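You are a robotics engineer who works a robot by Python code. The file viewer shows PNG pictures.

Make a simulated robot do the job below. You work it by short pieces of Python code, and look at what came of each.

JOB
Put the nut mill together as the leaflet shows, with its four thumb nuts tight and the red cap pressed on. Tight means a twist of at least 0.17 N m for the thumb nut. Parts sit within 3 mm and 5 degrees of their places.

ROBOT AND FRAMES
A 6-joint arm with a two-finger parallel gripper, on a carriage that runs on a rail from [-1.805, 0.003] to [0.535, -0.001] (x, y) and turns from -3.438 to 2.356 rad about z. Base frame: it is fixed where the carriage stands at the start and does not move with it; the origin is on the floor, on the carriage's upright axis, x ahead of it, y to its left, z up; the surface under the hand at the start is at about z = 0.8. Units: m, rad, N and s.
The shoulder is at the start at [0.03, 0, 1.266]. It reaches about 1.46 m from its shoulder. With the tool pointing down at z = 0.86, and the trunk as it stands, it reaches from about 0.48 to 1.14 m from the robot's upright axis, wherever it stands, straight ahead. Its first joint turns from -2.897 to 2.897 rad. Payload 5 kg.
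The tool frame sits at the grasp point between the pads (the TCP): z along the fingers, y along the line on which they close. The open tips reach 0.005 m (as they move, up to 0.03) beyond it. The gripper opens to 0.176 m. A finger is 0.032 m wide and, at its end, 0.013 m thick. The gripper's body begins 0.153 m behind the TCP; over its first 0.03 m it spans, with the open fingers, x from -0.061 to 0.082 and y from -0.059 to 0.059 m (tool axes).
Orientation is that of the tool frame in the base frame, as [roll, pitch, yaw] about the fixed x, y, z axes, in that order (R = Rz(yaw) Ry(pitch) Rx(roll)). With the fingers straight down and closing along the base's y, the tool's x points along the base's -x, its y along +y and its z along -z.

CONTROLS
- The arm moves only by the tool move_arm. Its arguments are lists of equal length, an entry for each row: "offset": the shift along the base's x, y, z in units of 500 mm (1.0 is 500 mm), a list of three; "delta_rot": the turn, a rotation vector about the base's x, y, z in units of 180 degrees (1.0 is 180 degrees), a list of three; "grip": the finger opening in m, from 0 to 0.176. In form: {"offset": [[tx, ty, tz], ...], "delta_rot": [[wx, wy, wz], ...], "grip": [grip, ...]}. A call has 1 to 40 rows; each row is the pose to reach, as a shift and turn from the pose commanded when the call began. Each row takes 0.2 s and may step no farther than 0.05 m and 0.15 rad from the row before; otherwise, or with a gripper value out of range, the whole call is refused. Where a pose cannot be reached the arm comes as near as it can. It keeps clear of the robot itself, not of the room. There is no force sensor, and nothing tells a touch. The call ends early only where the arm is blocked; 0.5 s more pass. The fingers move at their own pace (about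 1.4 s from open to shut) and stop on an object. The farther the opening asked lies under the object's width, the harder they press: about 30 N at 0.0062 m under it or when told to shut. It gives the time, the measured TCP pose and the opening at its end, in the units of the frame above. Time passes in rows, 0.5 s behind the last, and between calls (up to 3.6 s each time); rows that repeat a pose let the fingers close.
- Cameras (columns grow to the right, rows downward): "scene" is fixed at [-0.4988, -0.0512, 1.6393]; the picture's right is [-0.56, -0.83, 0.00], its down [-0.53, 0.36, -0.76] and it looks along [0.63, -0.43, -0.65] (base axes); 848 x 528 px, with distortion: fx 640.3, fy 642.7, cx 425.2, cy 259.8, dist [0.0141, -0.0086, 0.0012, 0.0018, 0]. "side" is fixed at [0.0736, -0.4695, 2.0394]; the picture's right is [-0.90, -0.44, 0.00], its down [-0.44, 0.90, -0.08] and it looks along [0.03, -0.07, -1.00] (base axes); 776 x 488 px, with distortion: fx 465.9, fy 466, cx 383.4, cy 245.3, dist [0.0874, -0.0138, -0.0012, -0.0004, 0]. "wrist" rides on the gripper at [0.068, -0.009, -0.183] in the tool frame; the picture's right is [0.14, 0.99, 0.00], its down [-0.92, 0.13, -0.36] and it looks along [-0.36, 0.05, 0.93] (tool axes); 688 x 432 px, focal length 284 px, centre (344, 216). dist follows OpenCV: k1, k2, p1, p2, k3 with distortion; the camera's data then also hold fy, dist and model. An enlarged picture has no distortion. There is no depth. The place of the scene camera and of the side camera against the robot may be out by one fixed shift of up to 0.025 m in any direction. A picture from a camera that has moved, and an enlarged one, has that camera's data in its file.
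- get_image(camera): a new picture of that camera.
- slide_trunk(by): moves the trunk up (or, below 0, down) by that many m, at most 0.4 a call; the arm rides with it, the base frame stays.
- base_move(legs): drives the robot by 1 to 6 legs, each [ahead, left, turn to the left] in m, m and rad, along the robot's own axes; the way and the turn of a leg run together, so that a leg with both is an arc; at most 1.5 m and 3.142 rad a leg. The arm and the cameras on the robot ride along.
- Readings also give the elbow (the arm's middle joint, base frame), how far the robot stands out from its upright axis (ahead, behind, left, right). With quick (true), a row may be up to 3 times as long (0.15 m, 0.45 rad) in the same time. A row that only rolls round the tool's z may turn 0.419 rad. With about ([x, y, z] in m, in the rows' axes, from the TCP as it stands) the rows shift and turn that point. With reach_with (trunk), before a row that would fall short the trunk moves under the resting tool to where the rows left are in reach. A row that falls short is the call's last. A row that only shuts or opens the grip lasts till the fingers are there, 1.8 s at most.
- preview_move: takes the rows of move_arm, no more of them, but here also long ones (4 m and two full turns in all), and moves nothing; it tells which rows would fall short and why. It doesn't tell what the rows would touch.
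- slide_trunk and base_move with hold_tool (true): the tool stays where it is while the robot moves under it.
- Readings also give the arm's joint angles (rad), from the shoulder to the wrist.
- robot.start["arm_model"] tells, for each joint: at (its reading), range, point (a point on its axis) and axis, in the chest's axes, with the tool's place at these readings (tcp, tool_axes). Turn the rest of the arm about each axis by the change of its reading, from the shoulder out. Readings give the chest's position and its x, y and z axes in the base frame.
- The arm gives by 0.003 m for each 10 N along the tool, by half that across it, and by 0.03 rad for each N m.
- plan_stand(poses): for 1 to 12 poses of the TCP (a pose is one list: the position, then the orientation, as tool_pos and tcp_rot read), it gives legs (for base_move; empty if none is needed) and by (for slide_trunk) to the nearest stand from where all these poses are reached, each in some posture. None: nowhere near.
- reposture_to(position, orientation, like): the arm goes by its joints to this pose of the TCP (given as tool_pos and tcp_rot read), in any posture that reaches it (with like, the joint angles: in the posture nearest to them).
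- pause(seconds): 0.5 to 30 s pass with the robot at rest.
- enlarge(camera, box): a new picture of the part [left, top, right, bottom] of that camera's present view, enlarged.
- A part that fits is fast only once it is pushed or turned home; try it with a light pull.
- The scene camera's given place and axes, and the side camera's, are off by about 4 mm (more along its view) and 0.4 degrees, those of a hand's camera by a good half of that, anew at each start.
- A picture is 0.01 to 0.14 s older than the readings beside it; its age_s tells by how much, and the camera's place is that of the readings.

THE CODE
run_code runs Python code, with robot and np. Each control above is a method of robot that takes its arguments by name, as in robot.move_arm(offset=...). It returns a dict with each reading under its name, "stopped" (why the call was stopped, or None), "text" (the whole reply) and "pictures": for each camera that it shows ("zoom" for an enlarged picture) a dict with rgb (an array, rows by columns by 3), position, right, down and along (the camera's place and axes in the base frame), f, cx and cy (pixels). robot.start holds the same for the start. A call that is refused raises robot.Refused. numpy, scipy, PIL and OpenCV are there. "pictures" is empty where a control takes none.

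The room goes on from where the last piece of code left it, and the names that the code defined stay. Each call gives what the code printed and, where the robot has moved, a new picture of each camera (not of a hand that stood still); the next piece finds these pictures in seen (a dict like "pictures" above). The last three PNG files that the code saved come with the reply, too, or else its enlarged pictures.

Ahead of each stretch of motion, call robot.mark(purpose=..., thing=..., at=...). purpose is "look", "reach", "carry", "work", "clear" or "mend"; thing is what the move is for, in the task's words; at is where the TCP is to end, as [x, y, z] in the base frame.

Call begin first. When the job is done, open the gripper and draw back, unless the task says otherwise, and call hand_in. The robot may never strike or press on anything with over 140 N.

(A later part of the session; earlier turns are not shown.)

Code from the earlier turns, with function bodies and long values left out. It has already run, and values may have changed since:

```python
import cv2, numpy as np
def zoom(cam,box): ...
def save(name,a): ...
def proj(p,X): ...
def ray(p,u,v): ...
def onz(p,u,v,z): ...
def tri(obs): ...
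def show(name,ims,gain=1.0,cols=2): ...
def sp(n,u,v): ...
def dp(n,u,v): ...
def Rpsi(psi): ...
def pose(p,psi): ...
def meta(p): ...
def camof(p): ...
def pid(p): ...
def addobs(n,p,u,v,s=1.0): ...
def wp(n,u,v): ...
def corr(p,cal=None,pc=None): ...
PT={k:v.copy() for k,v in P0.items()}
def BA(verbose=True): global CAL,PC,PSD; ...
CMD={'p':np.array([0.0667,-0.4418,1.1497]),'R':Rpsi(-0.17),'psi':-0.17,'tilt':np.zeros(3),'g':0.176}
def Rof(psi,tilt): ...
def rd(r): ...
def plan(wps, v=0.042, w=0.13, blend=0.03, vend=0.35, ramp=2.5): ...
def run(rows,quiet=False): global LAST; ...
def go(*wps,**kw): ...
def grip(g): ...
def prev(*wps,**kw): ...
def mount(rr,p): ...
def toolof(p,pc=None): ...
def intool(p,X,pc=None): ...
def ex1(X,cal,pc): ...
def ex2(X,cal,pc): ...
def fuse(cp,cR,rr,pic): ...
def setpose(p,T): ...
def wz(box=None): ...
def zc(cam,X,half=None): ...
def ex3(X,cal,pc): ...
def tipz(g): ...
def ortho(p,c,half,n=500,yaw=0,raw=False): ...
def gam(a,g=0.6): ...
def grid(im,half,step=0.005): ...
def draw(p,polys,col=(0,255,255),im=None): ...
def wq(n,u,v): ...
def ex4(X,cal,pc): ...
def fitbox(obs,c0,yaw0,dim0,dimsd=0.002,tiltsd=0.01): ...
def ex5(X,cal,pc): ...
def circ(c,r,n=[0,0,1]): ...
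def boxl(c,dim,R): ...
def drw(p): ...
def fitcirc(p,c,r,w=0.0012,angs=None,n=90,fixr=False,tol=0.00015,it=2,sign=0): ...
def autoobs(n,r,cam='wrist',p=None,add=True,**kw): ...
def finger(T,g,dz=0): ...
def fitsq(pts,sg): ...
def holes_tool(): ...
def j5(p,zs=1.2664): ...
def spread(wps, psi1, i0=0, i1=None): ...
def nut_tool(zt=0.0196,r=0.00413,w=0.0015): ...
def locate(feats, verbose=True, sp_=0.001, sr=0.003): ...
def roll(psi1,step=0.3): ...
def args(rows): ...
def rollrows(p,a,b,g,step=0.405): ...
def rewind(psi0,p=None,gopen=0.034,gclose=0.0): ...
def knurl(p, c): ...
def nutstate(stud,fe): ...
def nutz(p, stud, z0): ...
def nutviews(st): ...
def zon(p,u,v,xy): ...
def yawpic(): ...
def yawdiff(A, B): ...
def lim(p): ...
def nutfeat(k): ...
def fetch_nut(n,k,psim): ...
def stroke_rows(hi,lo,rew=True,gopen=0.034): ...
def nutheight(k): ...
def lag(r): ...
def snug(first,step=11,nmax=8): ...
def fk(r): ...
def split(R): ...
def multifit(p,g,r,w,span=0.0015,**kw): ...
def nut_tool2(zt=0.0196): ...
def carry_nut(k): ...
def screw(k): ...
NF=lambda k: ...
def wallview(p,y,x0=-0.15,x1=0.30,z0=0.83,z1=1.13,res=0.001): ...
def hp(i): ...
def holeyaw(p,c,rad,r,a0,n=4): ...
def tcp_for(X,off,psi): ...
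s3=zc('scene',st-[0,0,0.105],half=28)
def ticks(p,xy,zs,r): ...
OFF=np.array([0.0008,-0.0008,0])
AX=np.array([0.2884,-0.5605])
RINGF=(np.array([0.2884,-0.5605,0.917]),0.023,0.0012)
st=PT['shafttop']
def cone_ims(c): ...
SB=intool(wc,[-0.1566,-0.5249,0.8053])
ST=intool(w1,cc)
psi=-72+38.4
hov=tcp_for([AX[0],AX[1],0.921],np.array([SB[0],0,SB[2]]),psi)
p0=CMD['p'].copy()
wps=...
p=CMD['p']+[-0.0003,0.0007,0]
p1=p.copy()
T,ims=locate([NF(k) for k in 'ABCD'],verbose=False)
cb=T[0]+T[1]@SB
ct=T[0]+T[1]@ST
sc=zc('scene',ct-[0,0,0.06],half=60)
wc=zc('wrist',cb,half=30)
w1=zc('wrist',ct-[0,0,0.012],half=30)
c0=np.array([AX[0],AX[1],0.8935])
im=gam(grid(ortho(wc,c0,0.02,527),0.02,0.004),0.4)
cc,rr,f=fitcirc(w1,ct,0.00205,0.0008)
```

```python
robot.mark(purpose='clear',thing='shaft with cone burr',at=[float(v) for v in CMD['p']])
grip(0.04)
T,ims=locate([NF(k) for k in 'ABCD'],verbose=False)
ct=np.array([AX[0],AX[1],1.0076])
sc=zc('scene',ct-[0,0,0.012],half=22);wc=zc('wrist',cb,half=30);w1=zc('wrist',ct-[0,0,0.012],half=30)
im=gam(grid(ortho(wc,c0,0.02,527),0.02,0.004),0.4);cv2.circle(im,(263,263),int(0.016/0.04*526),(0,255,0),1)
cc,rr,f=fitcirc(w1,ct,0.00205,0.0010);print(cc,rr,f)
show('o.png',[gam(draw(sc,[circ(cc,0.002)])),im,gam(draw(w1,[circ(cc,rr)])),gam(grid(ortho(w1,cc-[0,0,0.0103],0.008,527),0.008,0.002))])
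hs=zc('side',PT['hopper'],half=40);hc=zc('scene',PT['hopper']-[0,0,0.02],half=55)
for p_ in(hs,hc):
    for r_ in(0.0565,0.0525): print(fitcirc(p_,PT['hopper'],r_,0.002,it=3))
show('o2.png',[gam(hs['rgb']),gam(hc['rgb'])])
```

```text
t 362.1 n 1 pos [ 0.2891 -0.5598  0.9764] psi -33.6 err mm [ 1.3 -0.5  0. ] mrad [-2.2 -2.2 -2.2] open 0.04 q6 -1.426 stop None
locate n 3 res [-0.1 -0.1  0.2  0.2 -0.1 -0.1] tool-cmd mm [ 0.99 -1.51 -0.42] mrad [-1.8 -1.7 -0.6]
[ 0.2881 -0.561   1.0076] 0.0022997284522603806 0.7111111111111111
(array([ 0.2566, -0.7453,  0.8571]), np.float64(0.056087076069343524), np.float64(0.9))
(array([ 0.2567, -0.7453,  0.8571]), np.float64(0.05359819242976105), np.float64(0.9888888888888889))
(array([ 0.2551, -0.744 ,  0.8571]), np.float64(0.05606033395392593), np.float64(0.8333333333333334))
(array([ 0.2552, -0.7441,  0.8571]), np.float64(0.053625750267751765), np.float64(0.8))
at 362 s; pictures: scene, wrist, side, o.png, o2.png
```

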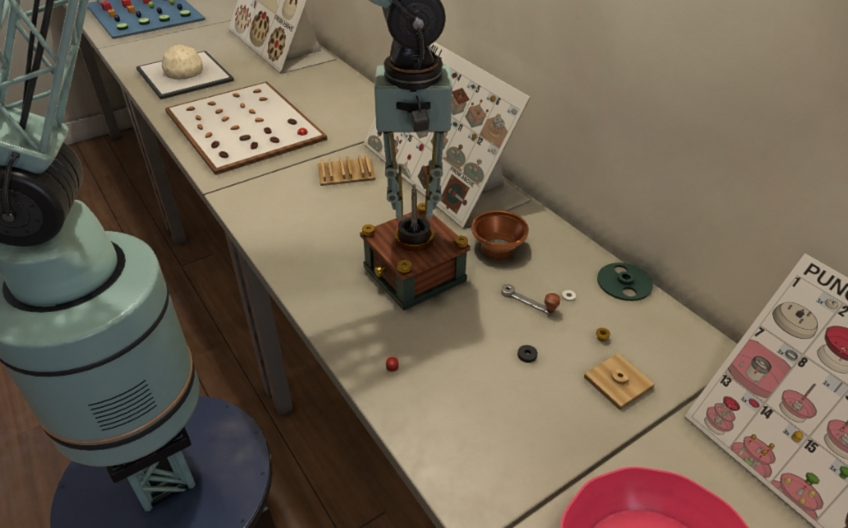

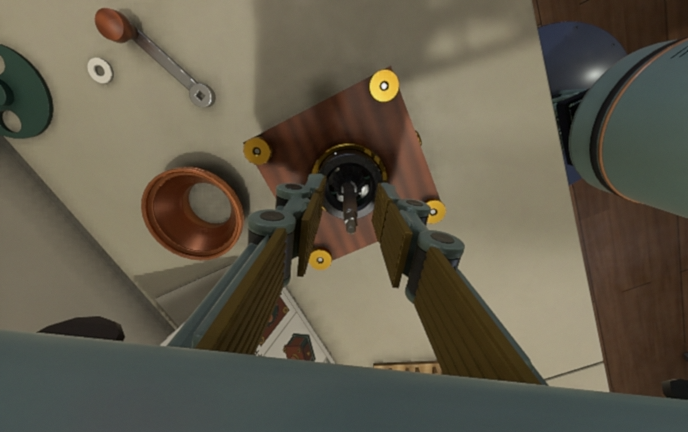

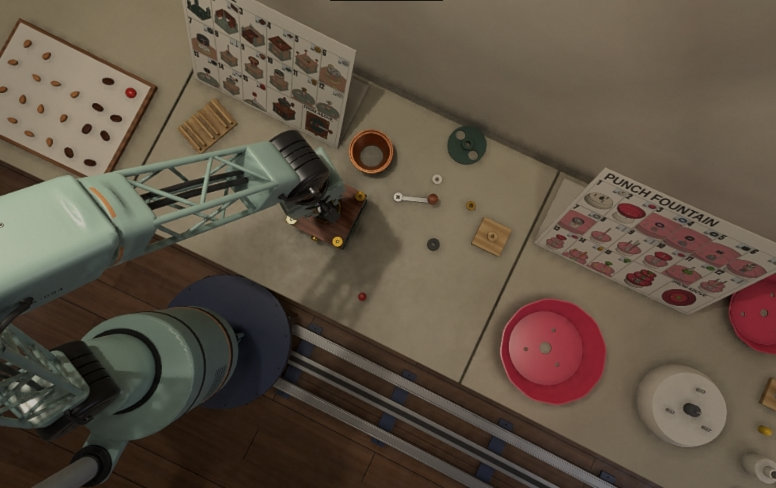

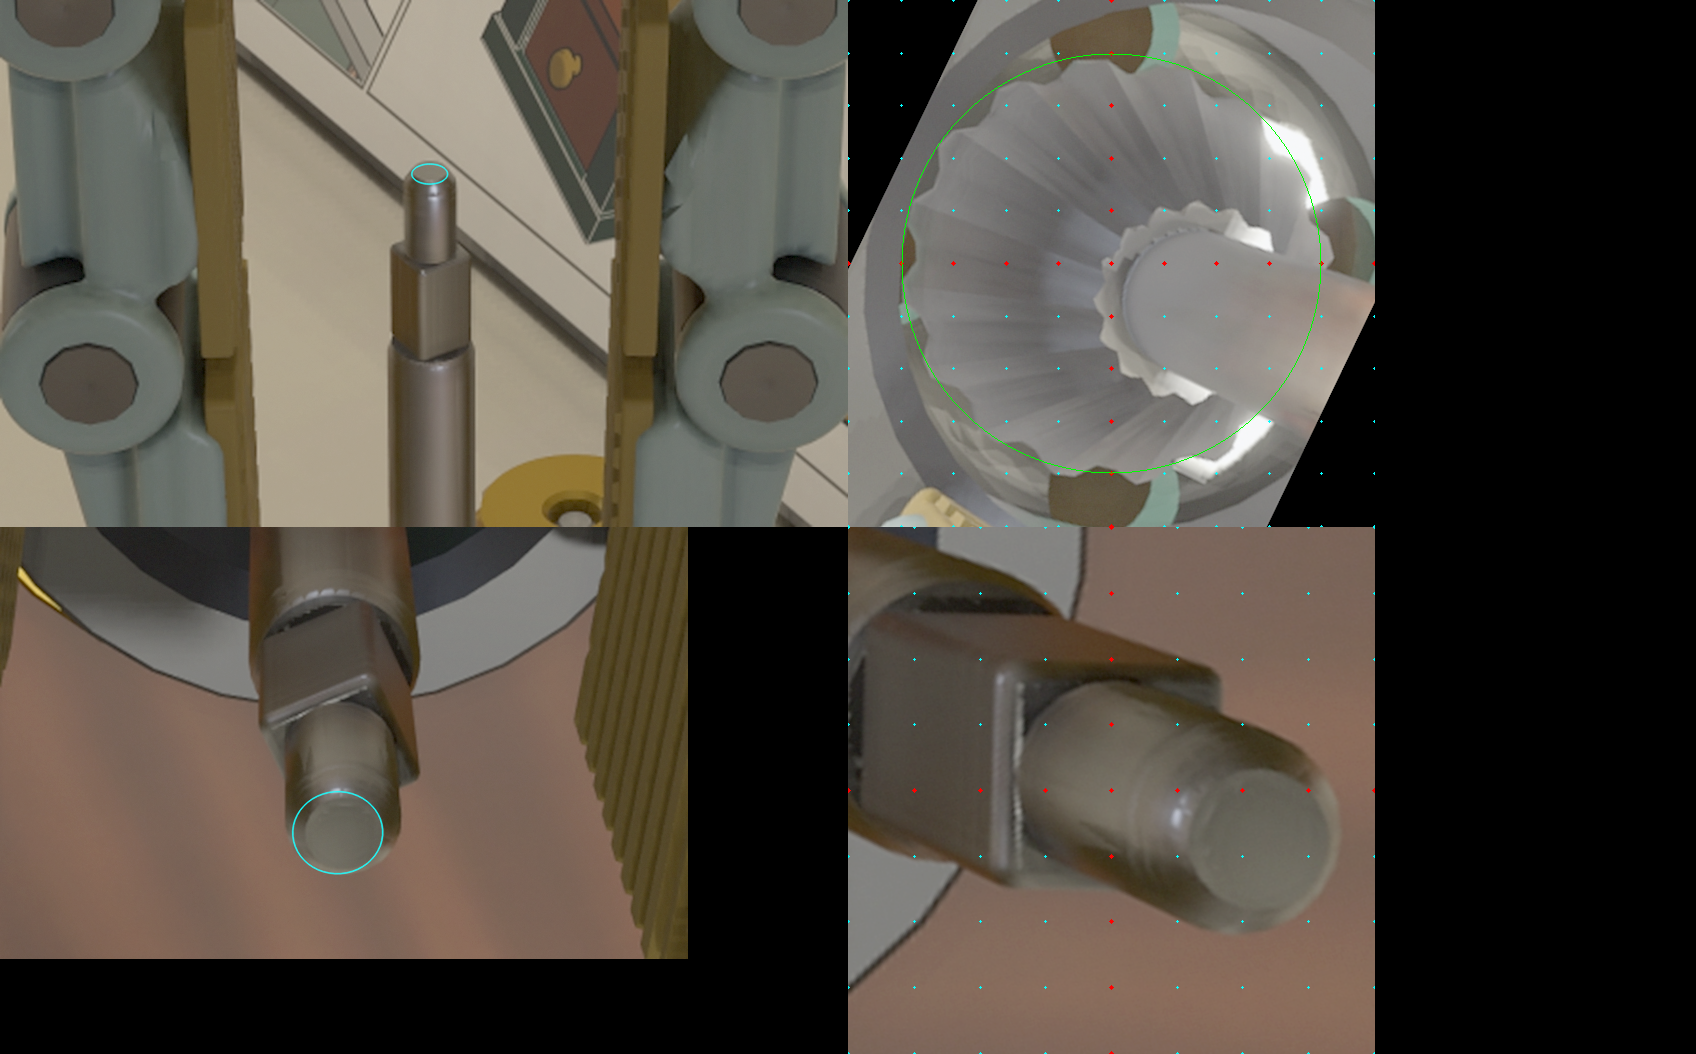

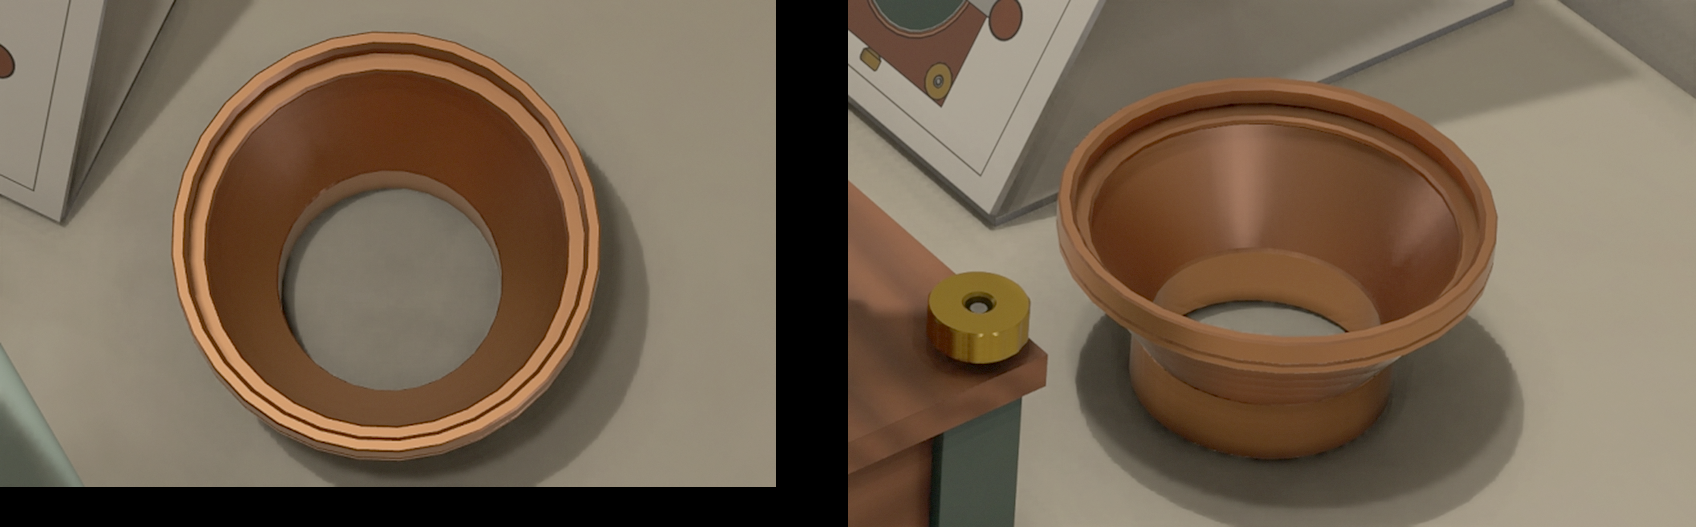

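```python
PT['hopper']=np.array([0.2569,-0.7457,0.8552]);H=PT['hopper']
for p_ in(hs,hc): print(fitcirc(p_,H,0.0537,0.001,it=3))
gp=np.array([H[0],H[1],H[2]-0.014+tipz(0.113)])-OFF;print(gp,tipz(0.113),tipz(0.132),j5([0.288,-0.56,1.09],1.067),j5([0.257,-0.745,1.0],1.067))
robot.mark(purpose='reach',thing='hopper',at=[float(v) for v in gp])
p0=CMD['p'].copy()
go(dict(p=p0+[0,0,0.07],g=0.06,v=0.03),dict(p=[0.275,-0.63,1.055],g=0.11),dict(p=[gp[0],gp[1]+0.003,0.98],g=0.132),dict(p=gp+[0,0,0.04],v=0.035),dict(p=gp,v=0.018))
w1=zc('wrist',H,half=140);s=zc('scene',H,half=75);T=toolof(wz())
cc,rr,f=fitcirc(w1,H,0.0537,0.0012);print(cc,rr,f,intool(w1,cc))
show('o.png',[gam(draw(s,finger(T,0.132))),gam(draw(w1,[circ(cc,rr)]))])
```

```text
(array([ 0.2569, -0.7458,  0.8552]), np.float64(0.053677213068018446), np.float64(0.9666666666666667))
(array([ 0.2569, -0.7457,  0.8552]), np.float64(0.053767169619333394), np.float64(0.8777777777777778))
[ 0.2561 -0.7449  0.8655] 0.024302891109078736 0.020195184166514554 (np.float64(51.640620823366035), np.float64(0.7123759962267118)) (np.float64(52.68346419935271), np.float64(0.8423041968315248))
t 365.3 n 14 pos [ 0.2565 -0.7455  0.866 ] psi -33.6 err mm [ 0.4 -0.6  0.5] mrad [ 0.8 -1.7 -3.2] open 0.1321 q6 -1.361 stop None
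[ 0.2578 -0.746   0.8552] 0.05396625393883564 0.9 [-0.0014  0.0003  0.0104]
at 365 s; pictures: scene, wrist, side, o.png
```

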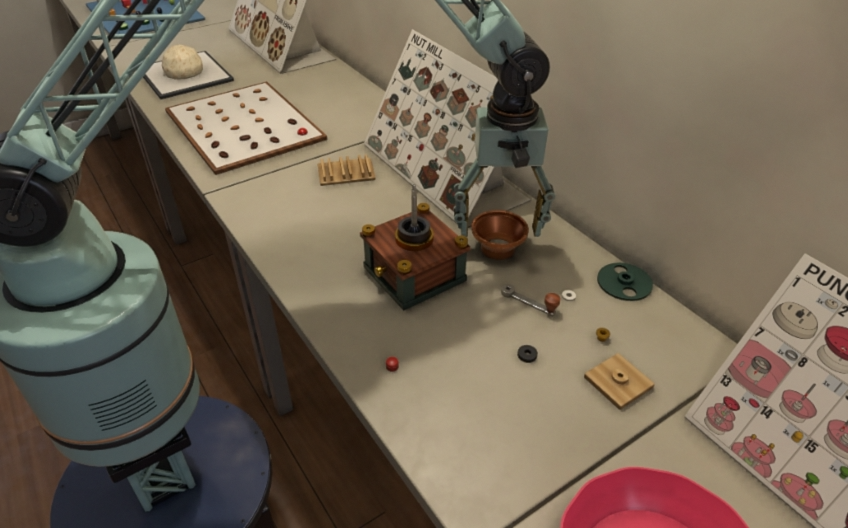

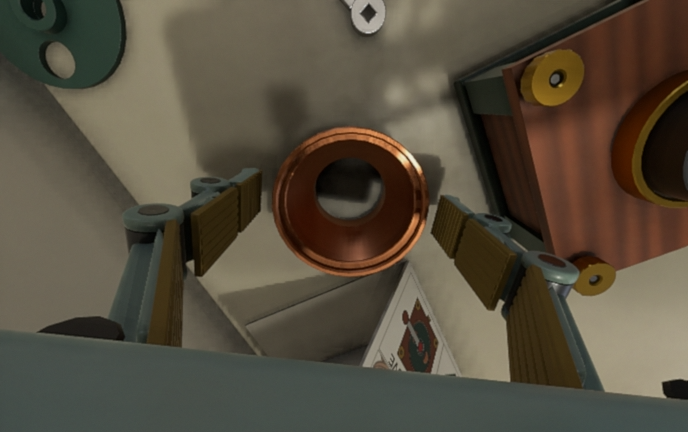

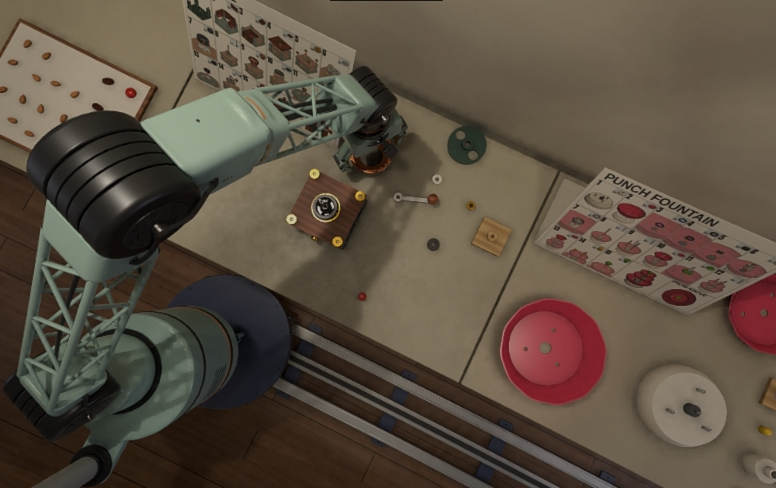

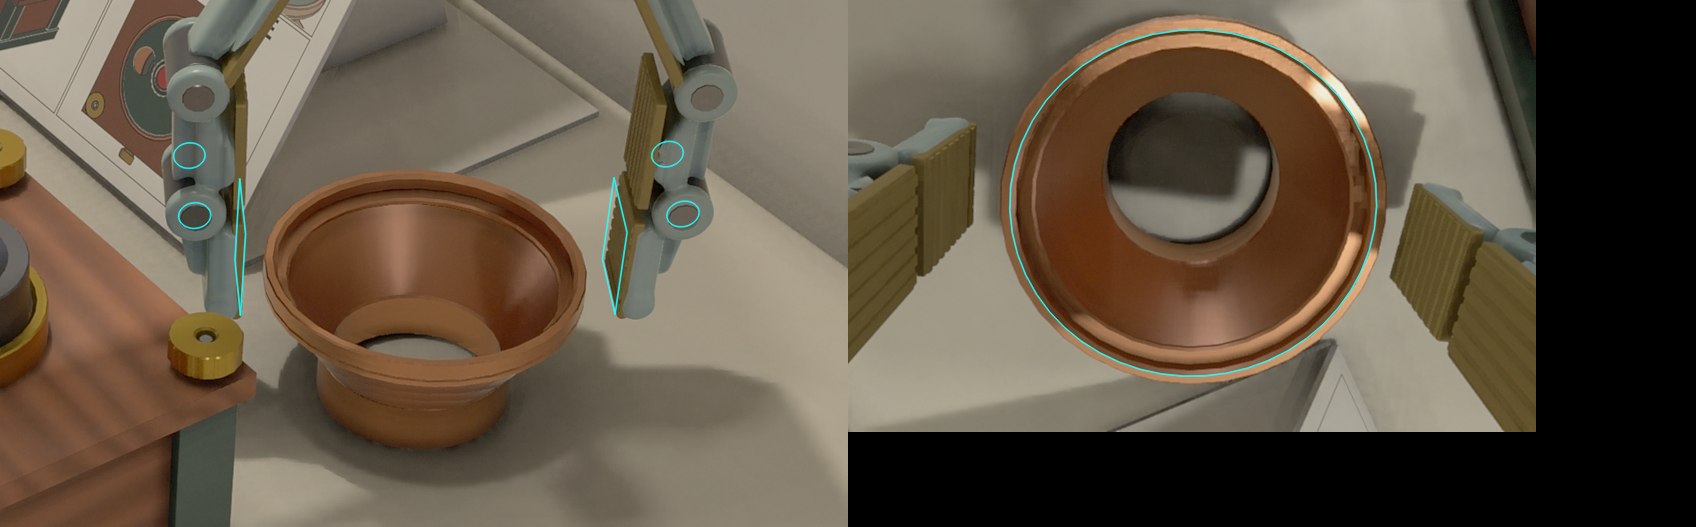

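```python
grip(0.0)
w1=zc('wrist',H,half=100);s=zc('scene',H-[0,0,0.02],half=55);T=toolof(wz())
cc,rr,f=fitcirc(w1,H,0.0537,0.0012,it=3);print(cc,rr,f,intool(w1,cc))
c1,r1,f=fitcirc(w1,H,0.0562,0.0012,it=3);print(c1,r1,f,intool(w1,c1))
print(fitcirc(s,H,0.0537,0.001,it=3))
wb=zc('wrist',[H[0],H[1],0.81],half=55)
cn,rn,f=fitcirc(wb,[H[0],H[1],0.8185],0.031,0.002,it=3);print(cn,rn,f)
show('o.png',[gam(draw(s,[circ(H,0.0537),circ([H[0],H[1],0.7985],0.0345),circ([H[0],H[1],0.8185],0.031)])),gam(draw(w1,[circ(cc,rr)])),gam(draw(wb,[circ(cn,rn),circ([cc[0],cc[1],0.7985],0.031)]))])
```

```text
t 366.4 n 1 pos [ 0.2568 -0.7455  0.8663] psi -33.6 err mm [ 0.7 -0.6  0.8] mrad [ 0.8 -1.7 -3.2] open 0.1126 q6 -1.36 stop None
[ 0.2568 -0.7457  0.8552] 0.05399852809066607 0.6444444444444445 [-0.0003 -0.0001  0.0106]
[ 0.2565 -0.7458  0.8552] 0.056722513016861875 0.5888888888888889 [-0.0001 -0.0003  0.0106]
(array([ 0.256 , -0.7457,  0.8552]), np.float64(0.053792015143592706), np.float64(0.8))
[ 0.2561 -0.7453  0.8185] 0.030273975779770652 0.9111111111111111
at 366 s; pictures: scene, wrist, side, o.png
```

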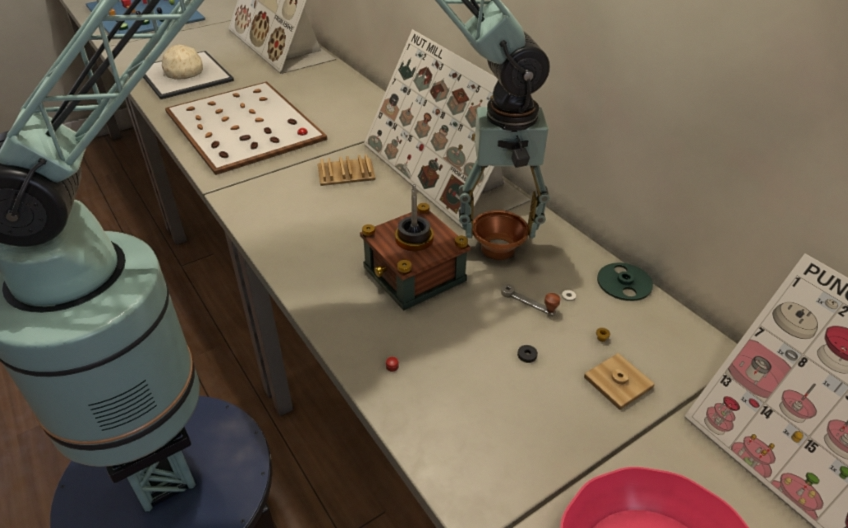

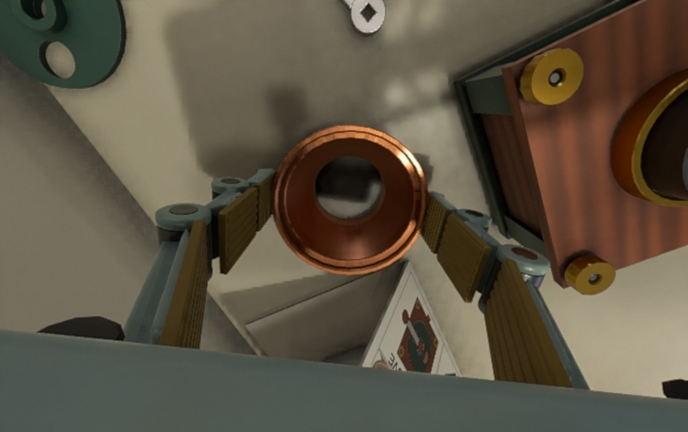

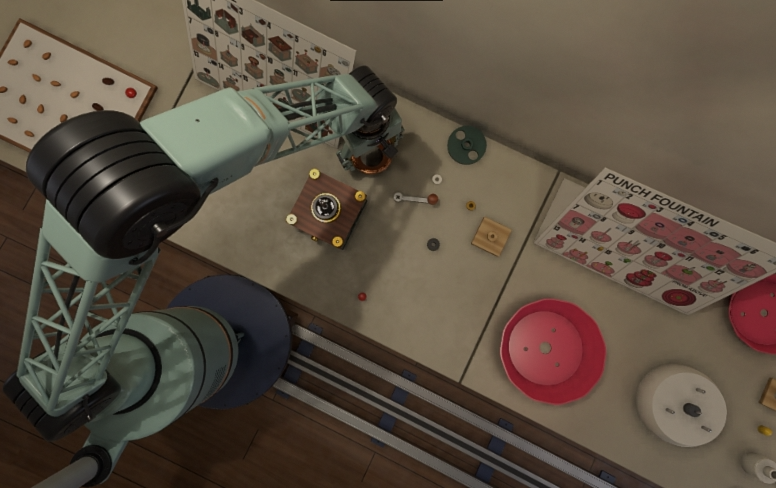

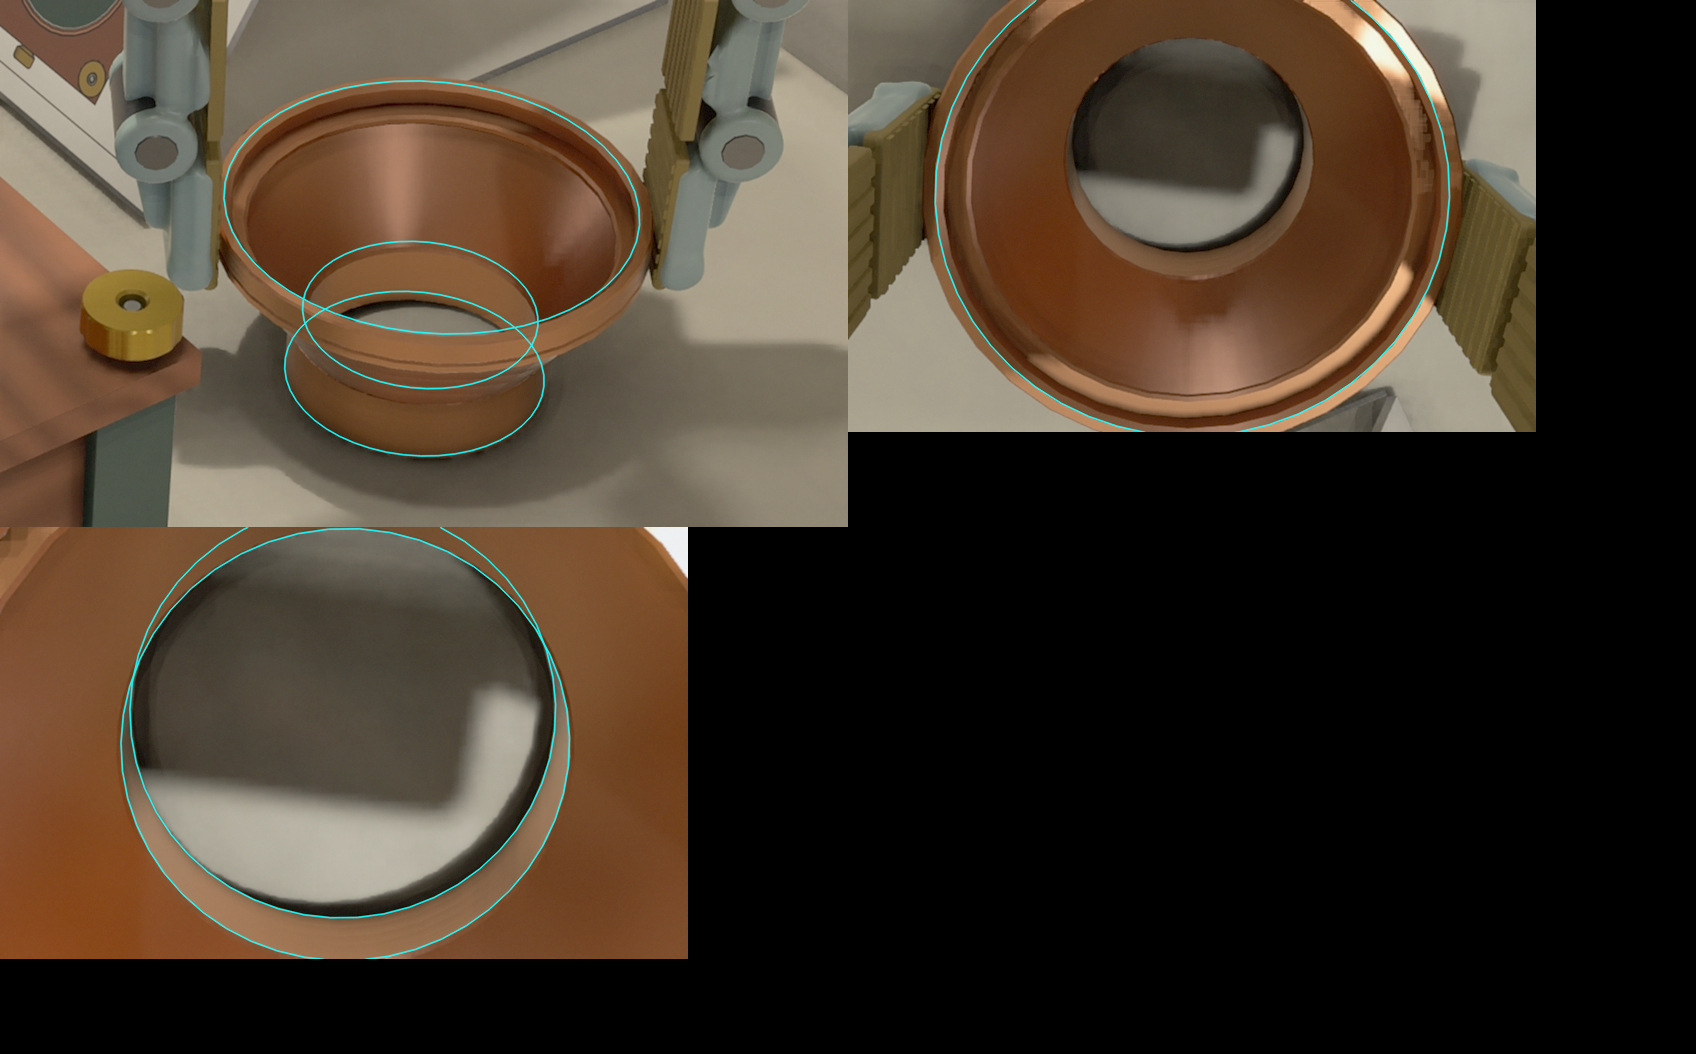

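```python
cn,rn,f=fitcirc(wb,[H[0],H[1],0.8165],0.0305,0.001,it=3);print(cn,rn,f);HN=intool(wb,cn);HT=intool(w1,cc);print(HN,HT)
HB=np.array([HN[0],HN[1],HT[2]+0.0567])
OFF=np.array([0.0009,-0.0012,0])
hov=tcp_for([AX[0],AX[1],0.9174+0.004],HB,CMD['psi']);print(hov)
robot.mark(purpose='carry',thing='hopper',at=[float(hov[0]),float(hov[1]),0.9668])
p0=CMD['p'].copy()
go(dict(p=p0+[0,0,0.015],v=0.015),dict(p=[0.258,-0.735,0.98],v=0.033),dict(p=[0.272,-0.66,1.093],v=0.033),dict(p=[hov[0],hov[1]-0.004,1.095],v=0.028),dict(p=hov+[0,0,0.03],v=0.022),dict(p=hov,v=0.012))
T,ims=locate([NF(k) for k in 'ABCD']+[(PT['washer'],0.0053,0.001),(PT['hub'],0.012,0.001)])
X=T[0]+T[1]@HN;wb=zc('wrist',X,half=60);c2,rr,f=fitcirc(wb,X,0.0305,0.0012,it=3);print('neck',c2,rr,f,intool(wb,c2),'err',np.round((c2[:2]-AX)*1000,2))
X=T[0]+T[1]@HT;w1=zc('wrist',X,half=125);c1,r1,f=fitcirc(w1,X,0.0539,0.0012,it=3);print('rim',c1,r1,f,intool(w1,c1))
print('ring',fitcirc(wb,RINGF[0],0.023,0.001,angs=[(60,230)]))
s=zc('scene',[AX[0],AX[1],0.93],half=55);B=T[0]+T[1]@HB;print('bottom',B)
show('o.png',[gam(draw(s,[circ(B,0.0345),circ(RINGF[0],0.03)])),gam(draw(wb,[circ(c2,rr),circ(RINGF[0],0.023)]))])
```

```text
[ 0.2566 -0.7456  0.8165] 0.030536449773629296 0.9111111111111111
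[-0.0001 -0.0001  0.0493] [-0.0003 -0.0001  0.0106]
[ 0.2875 -0.5591  0.9887]
t 370.8 n 20 pos [ 0.2885 -0.5607  0.9898] psi -33.6 err mm [ 1.  -1.6  1.1] mrad [ 0.8 -1.7 -3.2] open 0.1119 q6 -1.422 stop None
  feat [ 0.3507 -0.6236  0.8988] d [ 0.46 -0.48] r 12.17 inl 0.49 False
  feat [ 0.2256 -0.6233  0.8988] d [ 0.21 -0.36] r 11.96 inl 0.72 True
  feat [ 0.2259 -0.4982  0.8988] d [0.17 0.01] r 11.98 inl 1.0 True
  feat [ 0.3511 -0.4985  0.8988] d [-0.19  0.18] r 11.51 inl 0.48 False
  feat [ 0.0724 -0.7665  0.8036] d [ 0.84 -0.8 ] r 5.35 inl 1.0 True
  feat [ 0.1447 -0.6773  0.8107] d [ 0.6  -0.52] r 11.94 inl 0.93 True
locate n 4 res [ 0.7  0.7 -0.6 -0.1  0.  -0.5 -0.1 -0.1] tool-cmd mm [ 0.56 -1.47 -0.21] mrad [ 1.3  1.3 -4.3]
neck [ 0.2879 -0.5607  0.9392] 0.03043032623249785 0.9222222222222223 [ 0.     -0.0002  0.0493] err [-0.5  -0.18]
rim [ 0.288  -0.5608  0.9779] 0.05384820734297221 0.9222222222222223 [-0.0001 -0.0002  0.0106]
ring (array([ 0.2886, -0.5604,  0.917 ]), np.float64(0.02298069711689356), np.float64(1.0))
bottom [ 0.288  -0.5607  0.9212]
at 371 s; pictures: scene, wrist, side, o.png
```

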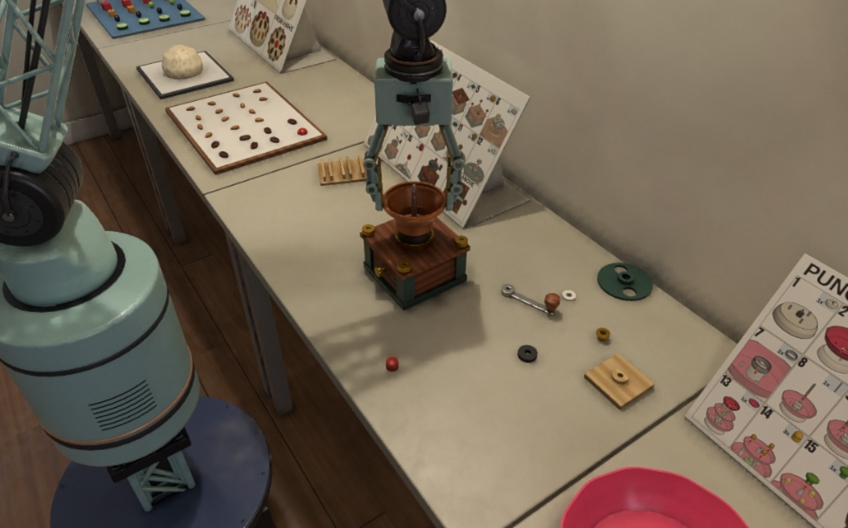

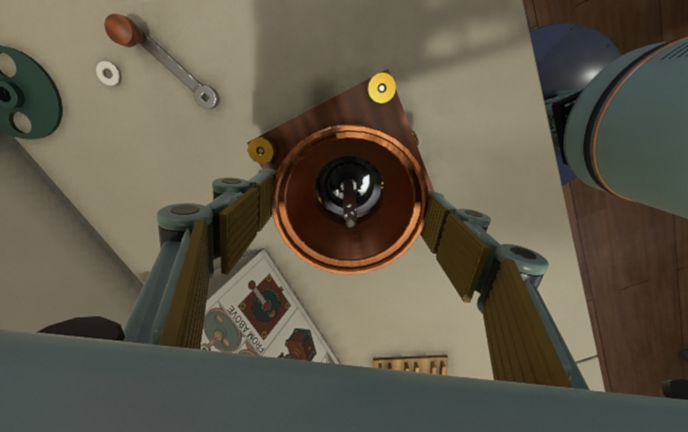

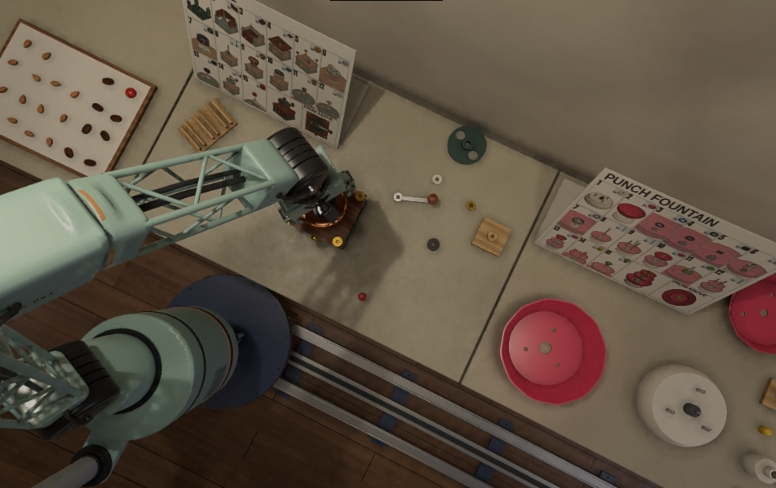

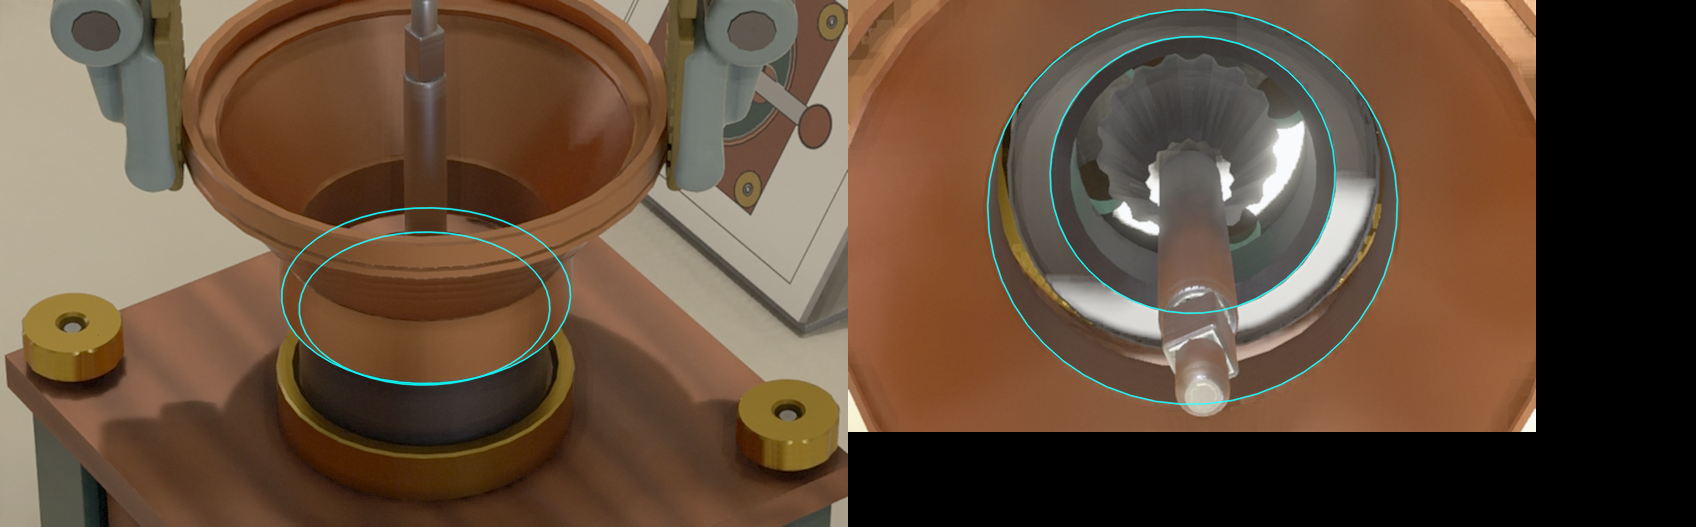

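```python
p=CMD['p']+[0.0006,0.0003,0];p1=p.copy();p1[2]=0.981;p[2]=0.9668
go(dict(p=p1,v=0.003),dict(p=p,v=0.005))
T,ims=locate([NF(k) for k in 'BC']+[(PT['washer'],0.0053,0.001),(PT['hub'],0.012,0.001)],verbose=False)
X=T[0]+T[1]@HT;w1=zc('wrist',X,half=125);c1,r1,f=fitcirc(w1,X,0.0539,0.0012,it=3);print('rim',c1,r1,f,intool(w1,c1))
s=zc('scene',[AX[0],AX[1],0.925],half=55);B=T[0]+T[1]@HB;print('bottom',B)
show('o.png',[gam(draw(s,[circ(c1,r1)])),gam(draw(w1,[circ(c1,r1)]))])
```

```text
t 372.3 n 7 pos [ 0.288  -0.5606  0.9677] psi -33.6 err mm [-0.1 -1.8  0.9] mrad [ 0.8 -1.7 -3.2] open 0.1114 q6 -1.422 stop None
locate n 4 res [ 0.3  1.1 -0.8 -0.4 -0.8 -0.8  1.5  0.2] tool-cmd mm [ 0.92 -1.83  0.35] mrad [ 0.3  0.7 -4.7]
rim [ 0.289  -0.5609  0.9566] 0.053843723739914154 0.8888888888888888 [-0.0001 -0.0002  0.0106]
bottom [ 0.289  -0.5608  0.8999]
at 372 s; pictures: scene, wrist, side, o.png
```

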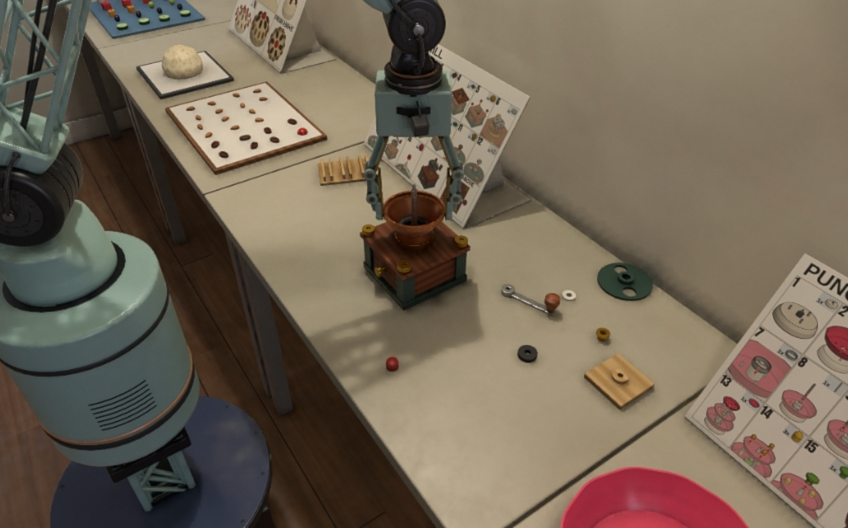

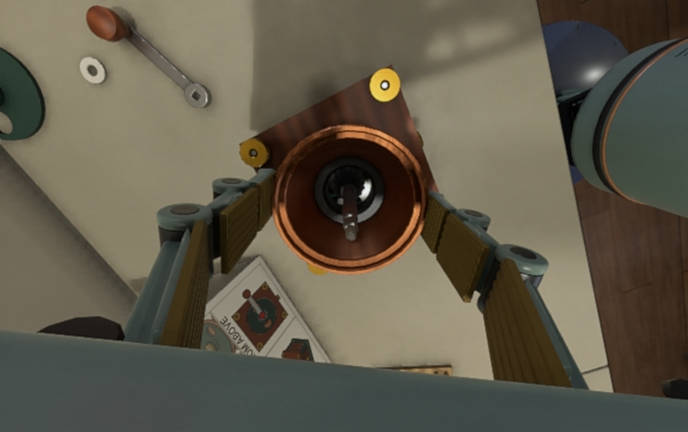

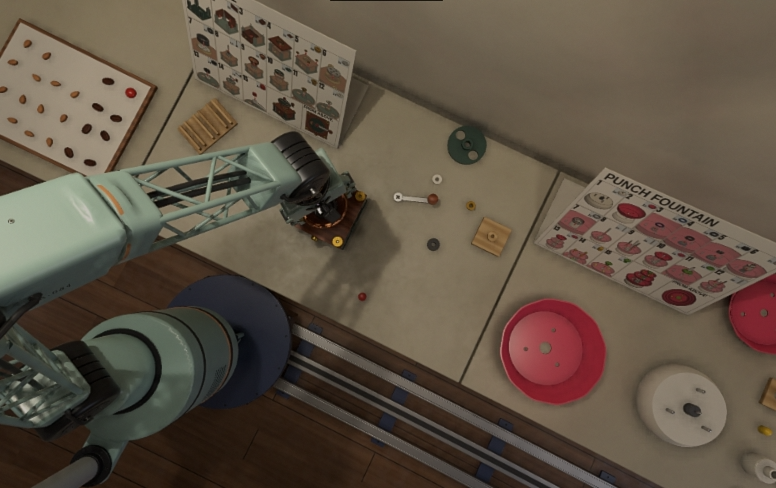

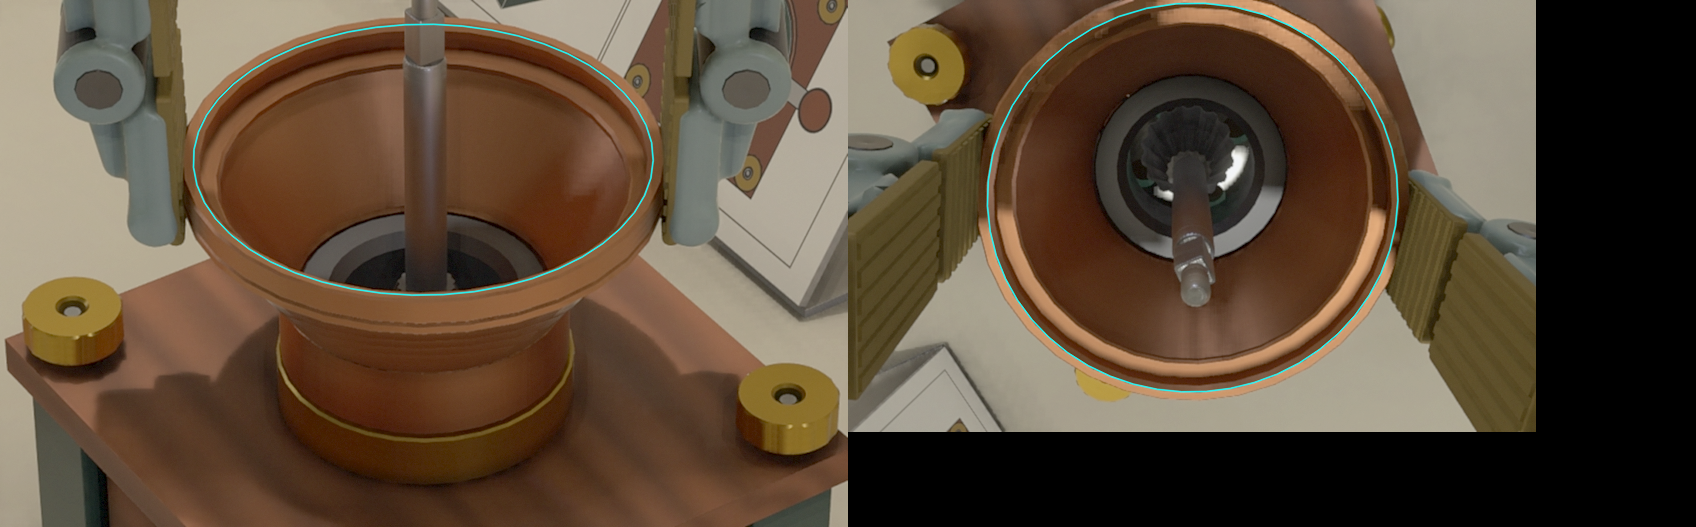

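```python
robot.mark(purpose='clear',thing='hopper',at=[float(v) for v in CMD['p']])
grip(0.126)
T,ims=locate([NF(k) for k in 'BC']+[(PT['washer'],0.0053,0.001),(PT['hub'],0.012,0.001)],verbose=False)
X=np.array([AX[0],AX[1],0.9563]);w1=zc('wrist',X,half=130);s=zc('scene',X,half=45)
for p_ in(w1,s): print('rim',fitcirc(p_,X,0.0538,0.001,it=3))
L=PT['lid'];ls=zc('side',L,half=36);lc=zc('scene',L,half=45)
def two(c,r,w,ps,**kw):
    # height from two views of a level circle
    c=np.array(c,float)
    for _ in range(2):
        F=[fitcirc(p,c,r,w,it=3,**kw) for p in ps]
        X,e=tri([(corr(p),*proj(corr(p),f[0])[0]) for p,f in zip(ps,F)]);c=X;r=np.mean([f[1] for f in F]);w=max(0.0007,w*0.6)
    print(np.round(X,4),np.round(np.array(e)*1000,2),[(round(f[1]*1000,2),round(f[2],2)) for f in F]);return X,r
Lb,rb=two(L,0.0083,0.001,(ls,lc));Ld,rd_=two([L[0],L[1],0.8038],0.0513,0.001,(ls,lc))
hh=[two([L[0]+k*0.0317*np.cos(np.radians(-32.8)),L[1]+k*0.0317*np.sin(np.radians(-32.8)),0.8038],0.0127,0.0015,(ls,lc))[0] for k in(1,-1)]
print(np.degrees(np.arctan2(*(hh[0]-hh[1])[1::-1])))
show('o.png',[gam(draw(lc,[circ(Lb,rb),circ(Ld,rd_)]+[circ(h,0.0127) for h in hh])),gam(draw(s,[circ(X,0.0538),circ(X-[0,0,0.006],0.0522)]))])
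```

```text
t 373.1 n 1 pos [ 0.2895 -0.5596  0.966 ] psi -33.6 err mm [ 1.4 -0.8 -0.8] mrad [ 0.8 -1.7 -3.2] open 0.1263 q6 -1.421 stop None
locate n 3 res [ 0.8  0.8 -0.6 -0.2 -0.1 -0.6] tool-cmd mm [ 0.95 -1.71 -1.08] mrad [-0.3  1.7 -4.4]
rim (array([ 0.289 , -0.5608,  0.9563]), np.float64(0.05382166744858256), np.float64(0.9222222222222223))
rim (array([ 0.29  , -0.5616,  0.9563]), np.float64(0.05383754396674226), np.float64(0.9777777777777777))
[ 0.0408 -0.8842  0.8132] [0.11 0.11] [(np.float64(8.37), np.float64(0.89)), (np.float64(8.24), np.float64(1.0))]
[ 0.0408 -0.8842  0.8038] [0.14 0.14] [(np.float64(51.86), np.float64(0.9)), (np.float64(51.79), np.float64(0.96))]
[ 0.0671 -0.9003  0.8048] [0.09 0.09] [(np.float64(11.88), np.float64(0.79)), (np.float64(12.95), np.float64(0.71))]
[ 0.0134 -0.8656  0.8047] [0.07 0.07] [(np.float64(11.89), np.float64(0.79)), (np.float64(12.93), np.float64(0.83))]
-32.88695954672812
at 373 s; pictures: scene, wrist, side, o.png
```

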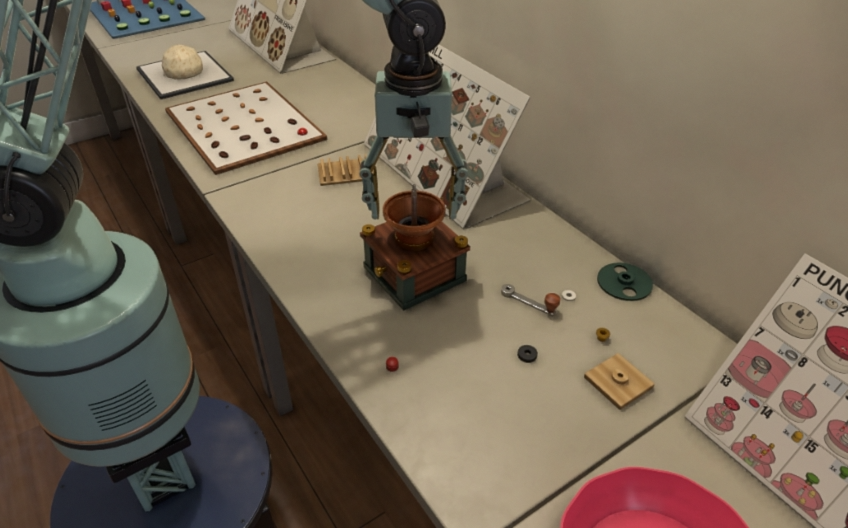

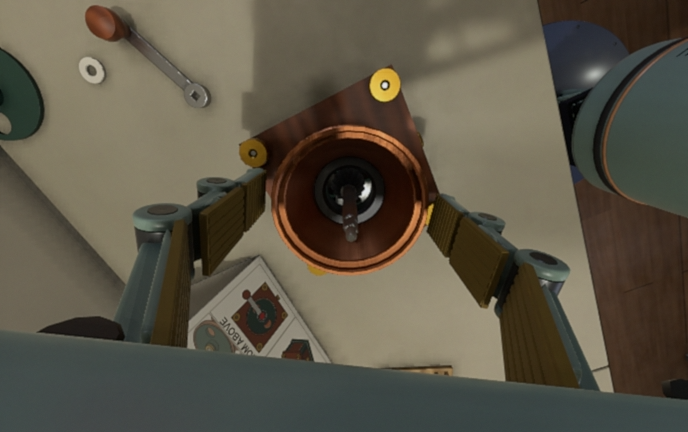

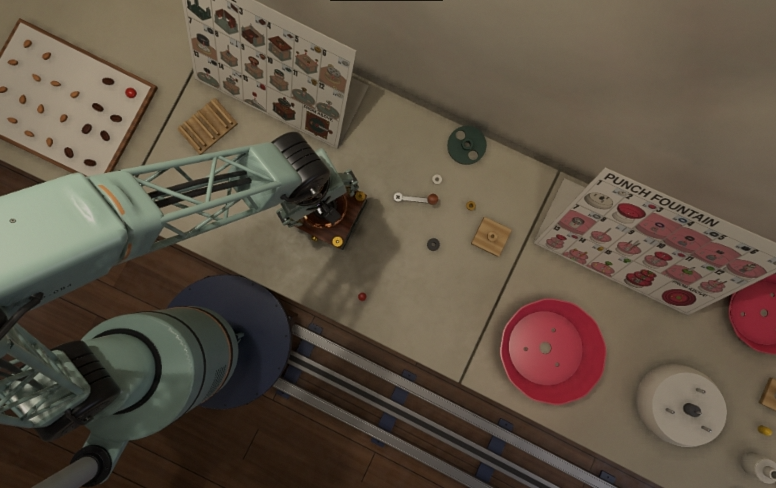

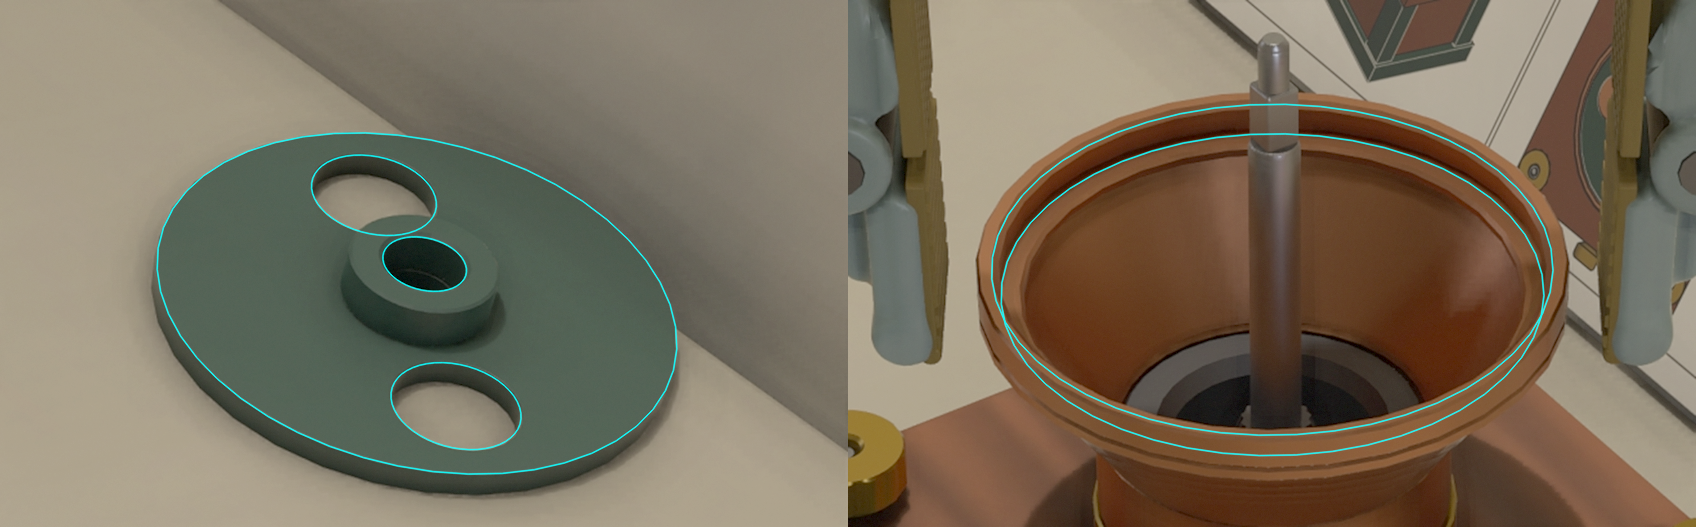

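```python
RIM=np.array([0.2887,-0.5606,0.9574])
PT['lid']=np.array([0.0408,-0.8842,0.8136]);L=PT['lid']
gp=np.array([L[0],L[1]+0.0085,0.8353])-[0.0006,-0.0008,0]
robot.mark(purpose='reach',thing='lid',at=[float(v) for v in gp])
p0=CMD['p'].copy()
wps=[dict(p=p0+[0,0,0.075],v=0.033),dict(p=[0.22,-0.64,1.045],g=0.09),dict(p=[0.06,-0.84,0.94],g=0.046),dict(p=gp+[0,0.001,0.04],v=0.03),dict(p=gp,v=0.014)]
go(*spread(wps,-90,1,3))
w1=zc('wrist',L,half=110);s=zc('scene',L,half=50);T=toolof(wz())
cc,rr,f=fitcirc(w1,L,0.0083,0.0015,it=3);print(cc,rr,f,intool(w1,cc))
show('o.png',[gam(draw(s,finger(T,0.046))),gam(draw(w1,[circ(cc,rr)]))])
```

```text
t 377.3 n 19 pos [ 0.0416 -0.8751  0.8366] psi -90.0 err mm [ 1.4 -0.2  1.3] mrad [ 2.  -4.6  0.2] open 0.046 q6 -0.532 stop None
[ 0.0412 -0.8843  0.8136] 0.009167190310352298 0.9666666666666667 [-0.0086 -0.0001  0.022 ]
at 377 s; pictures: scene, wrist, side, o.png
```

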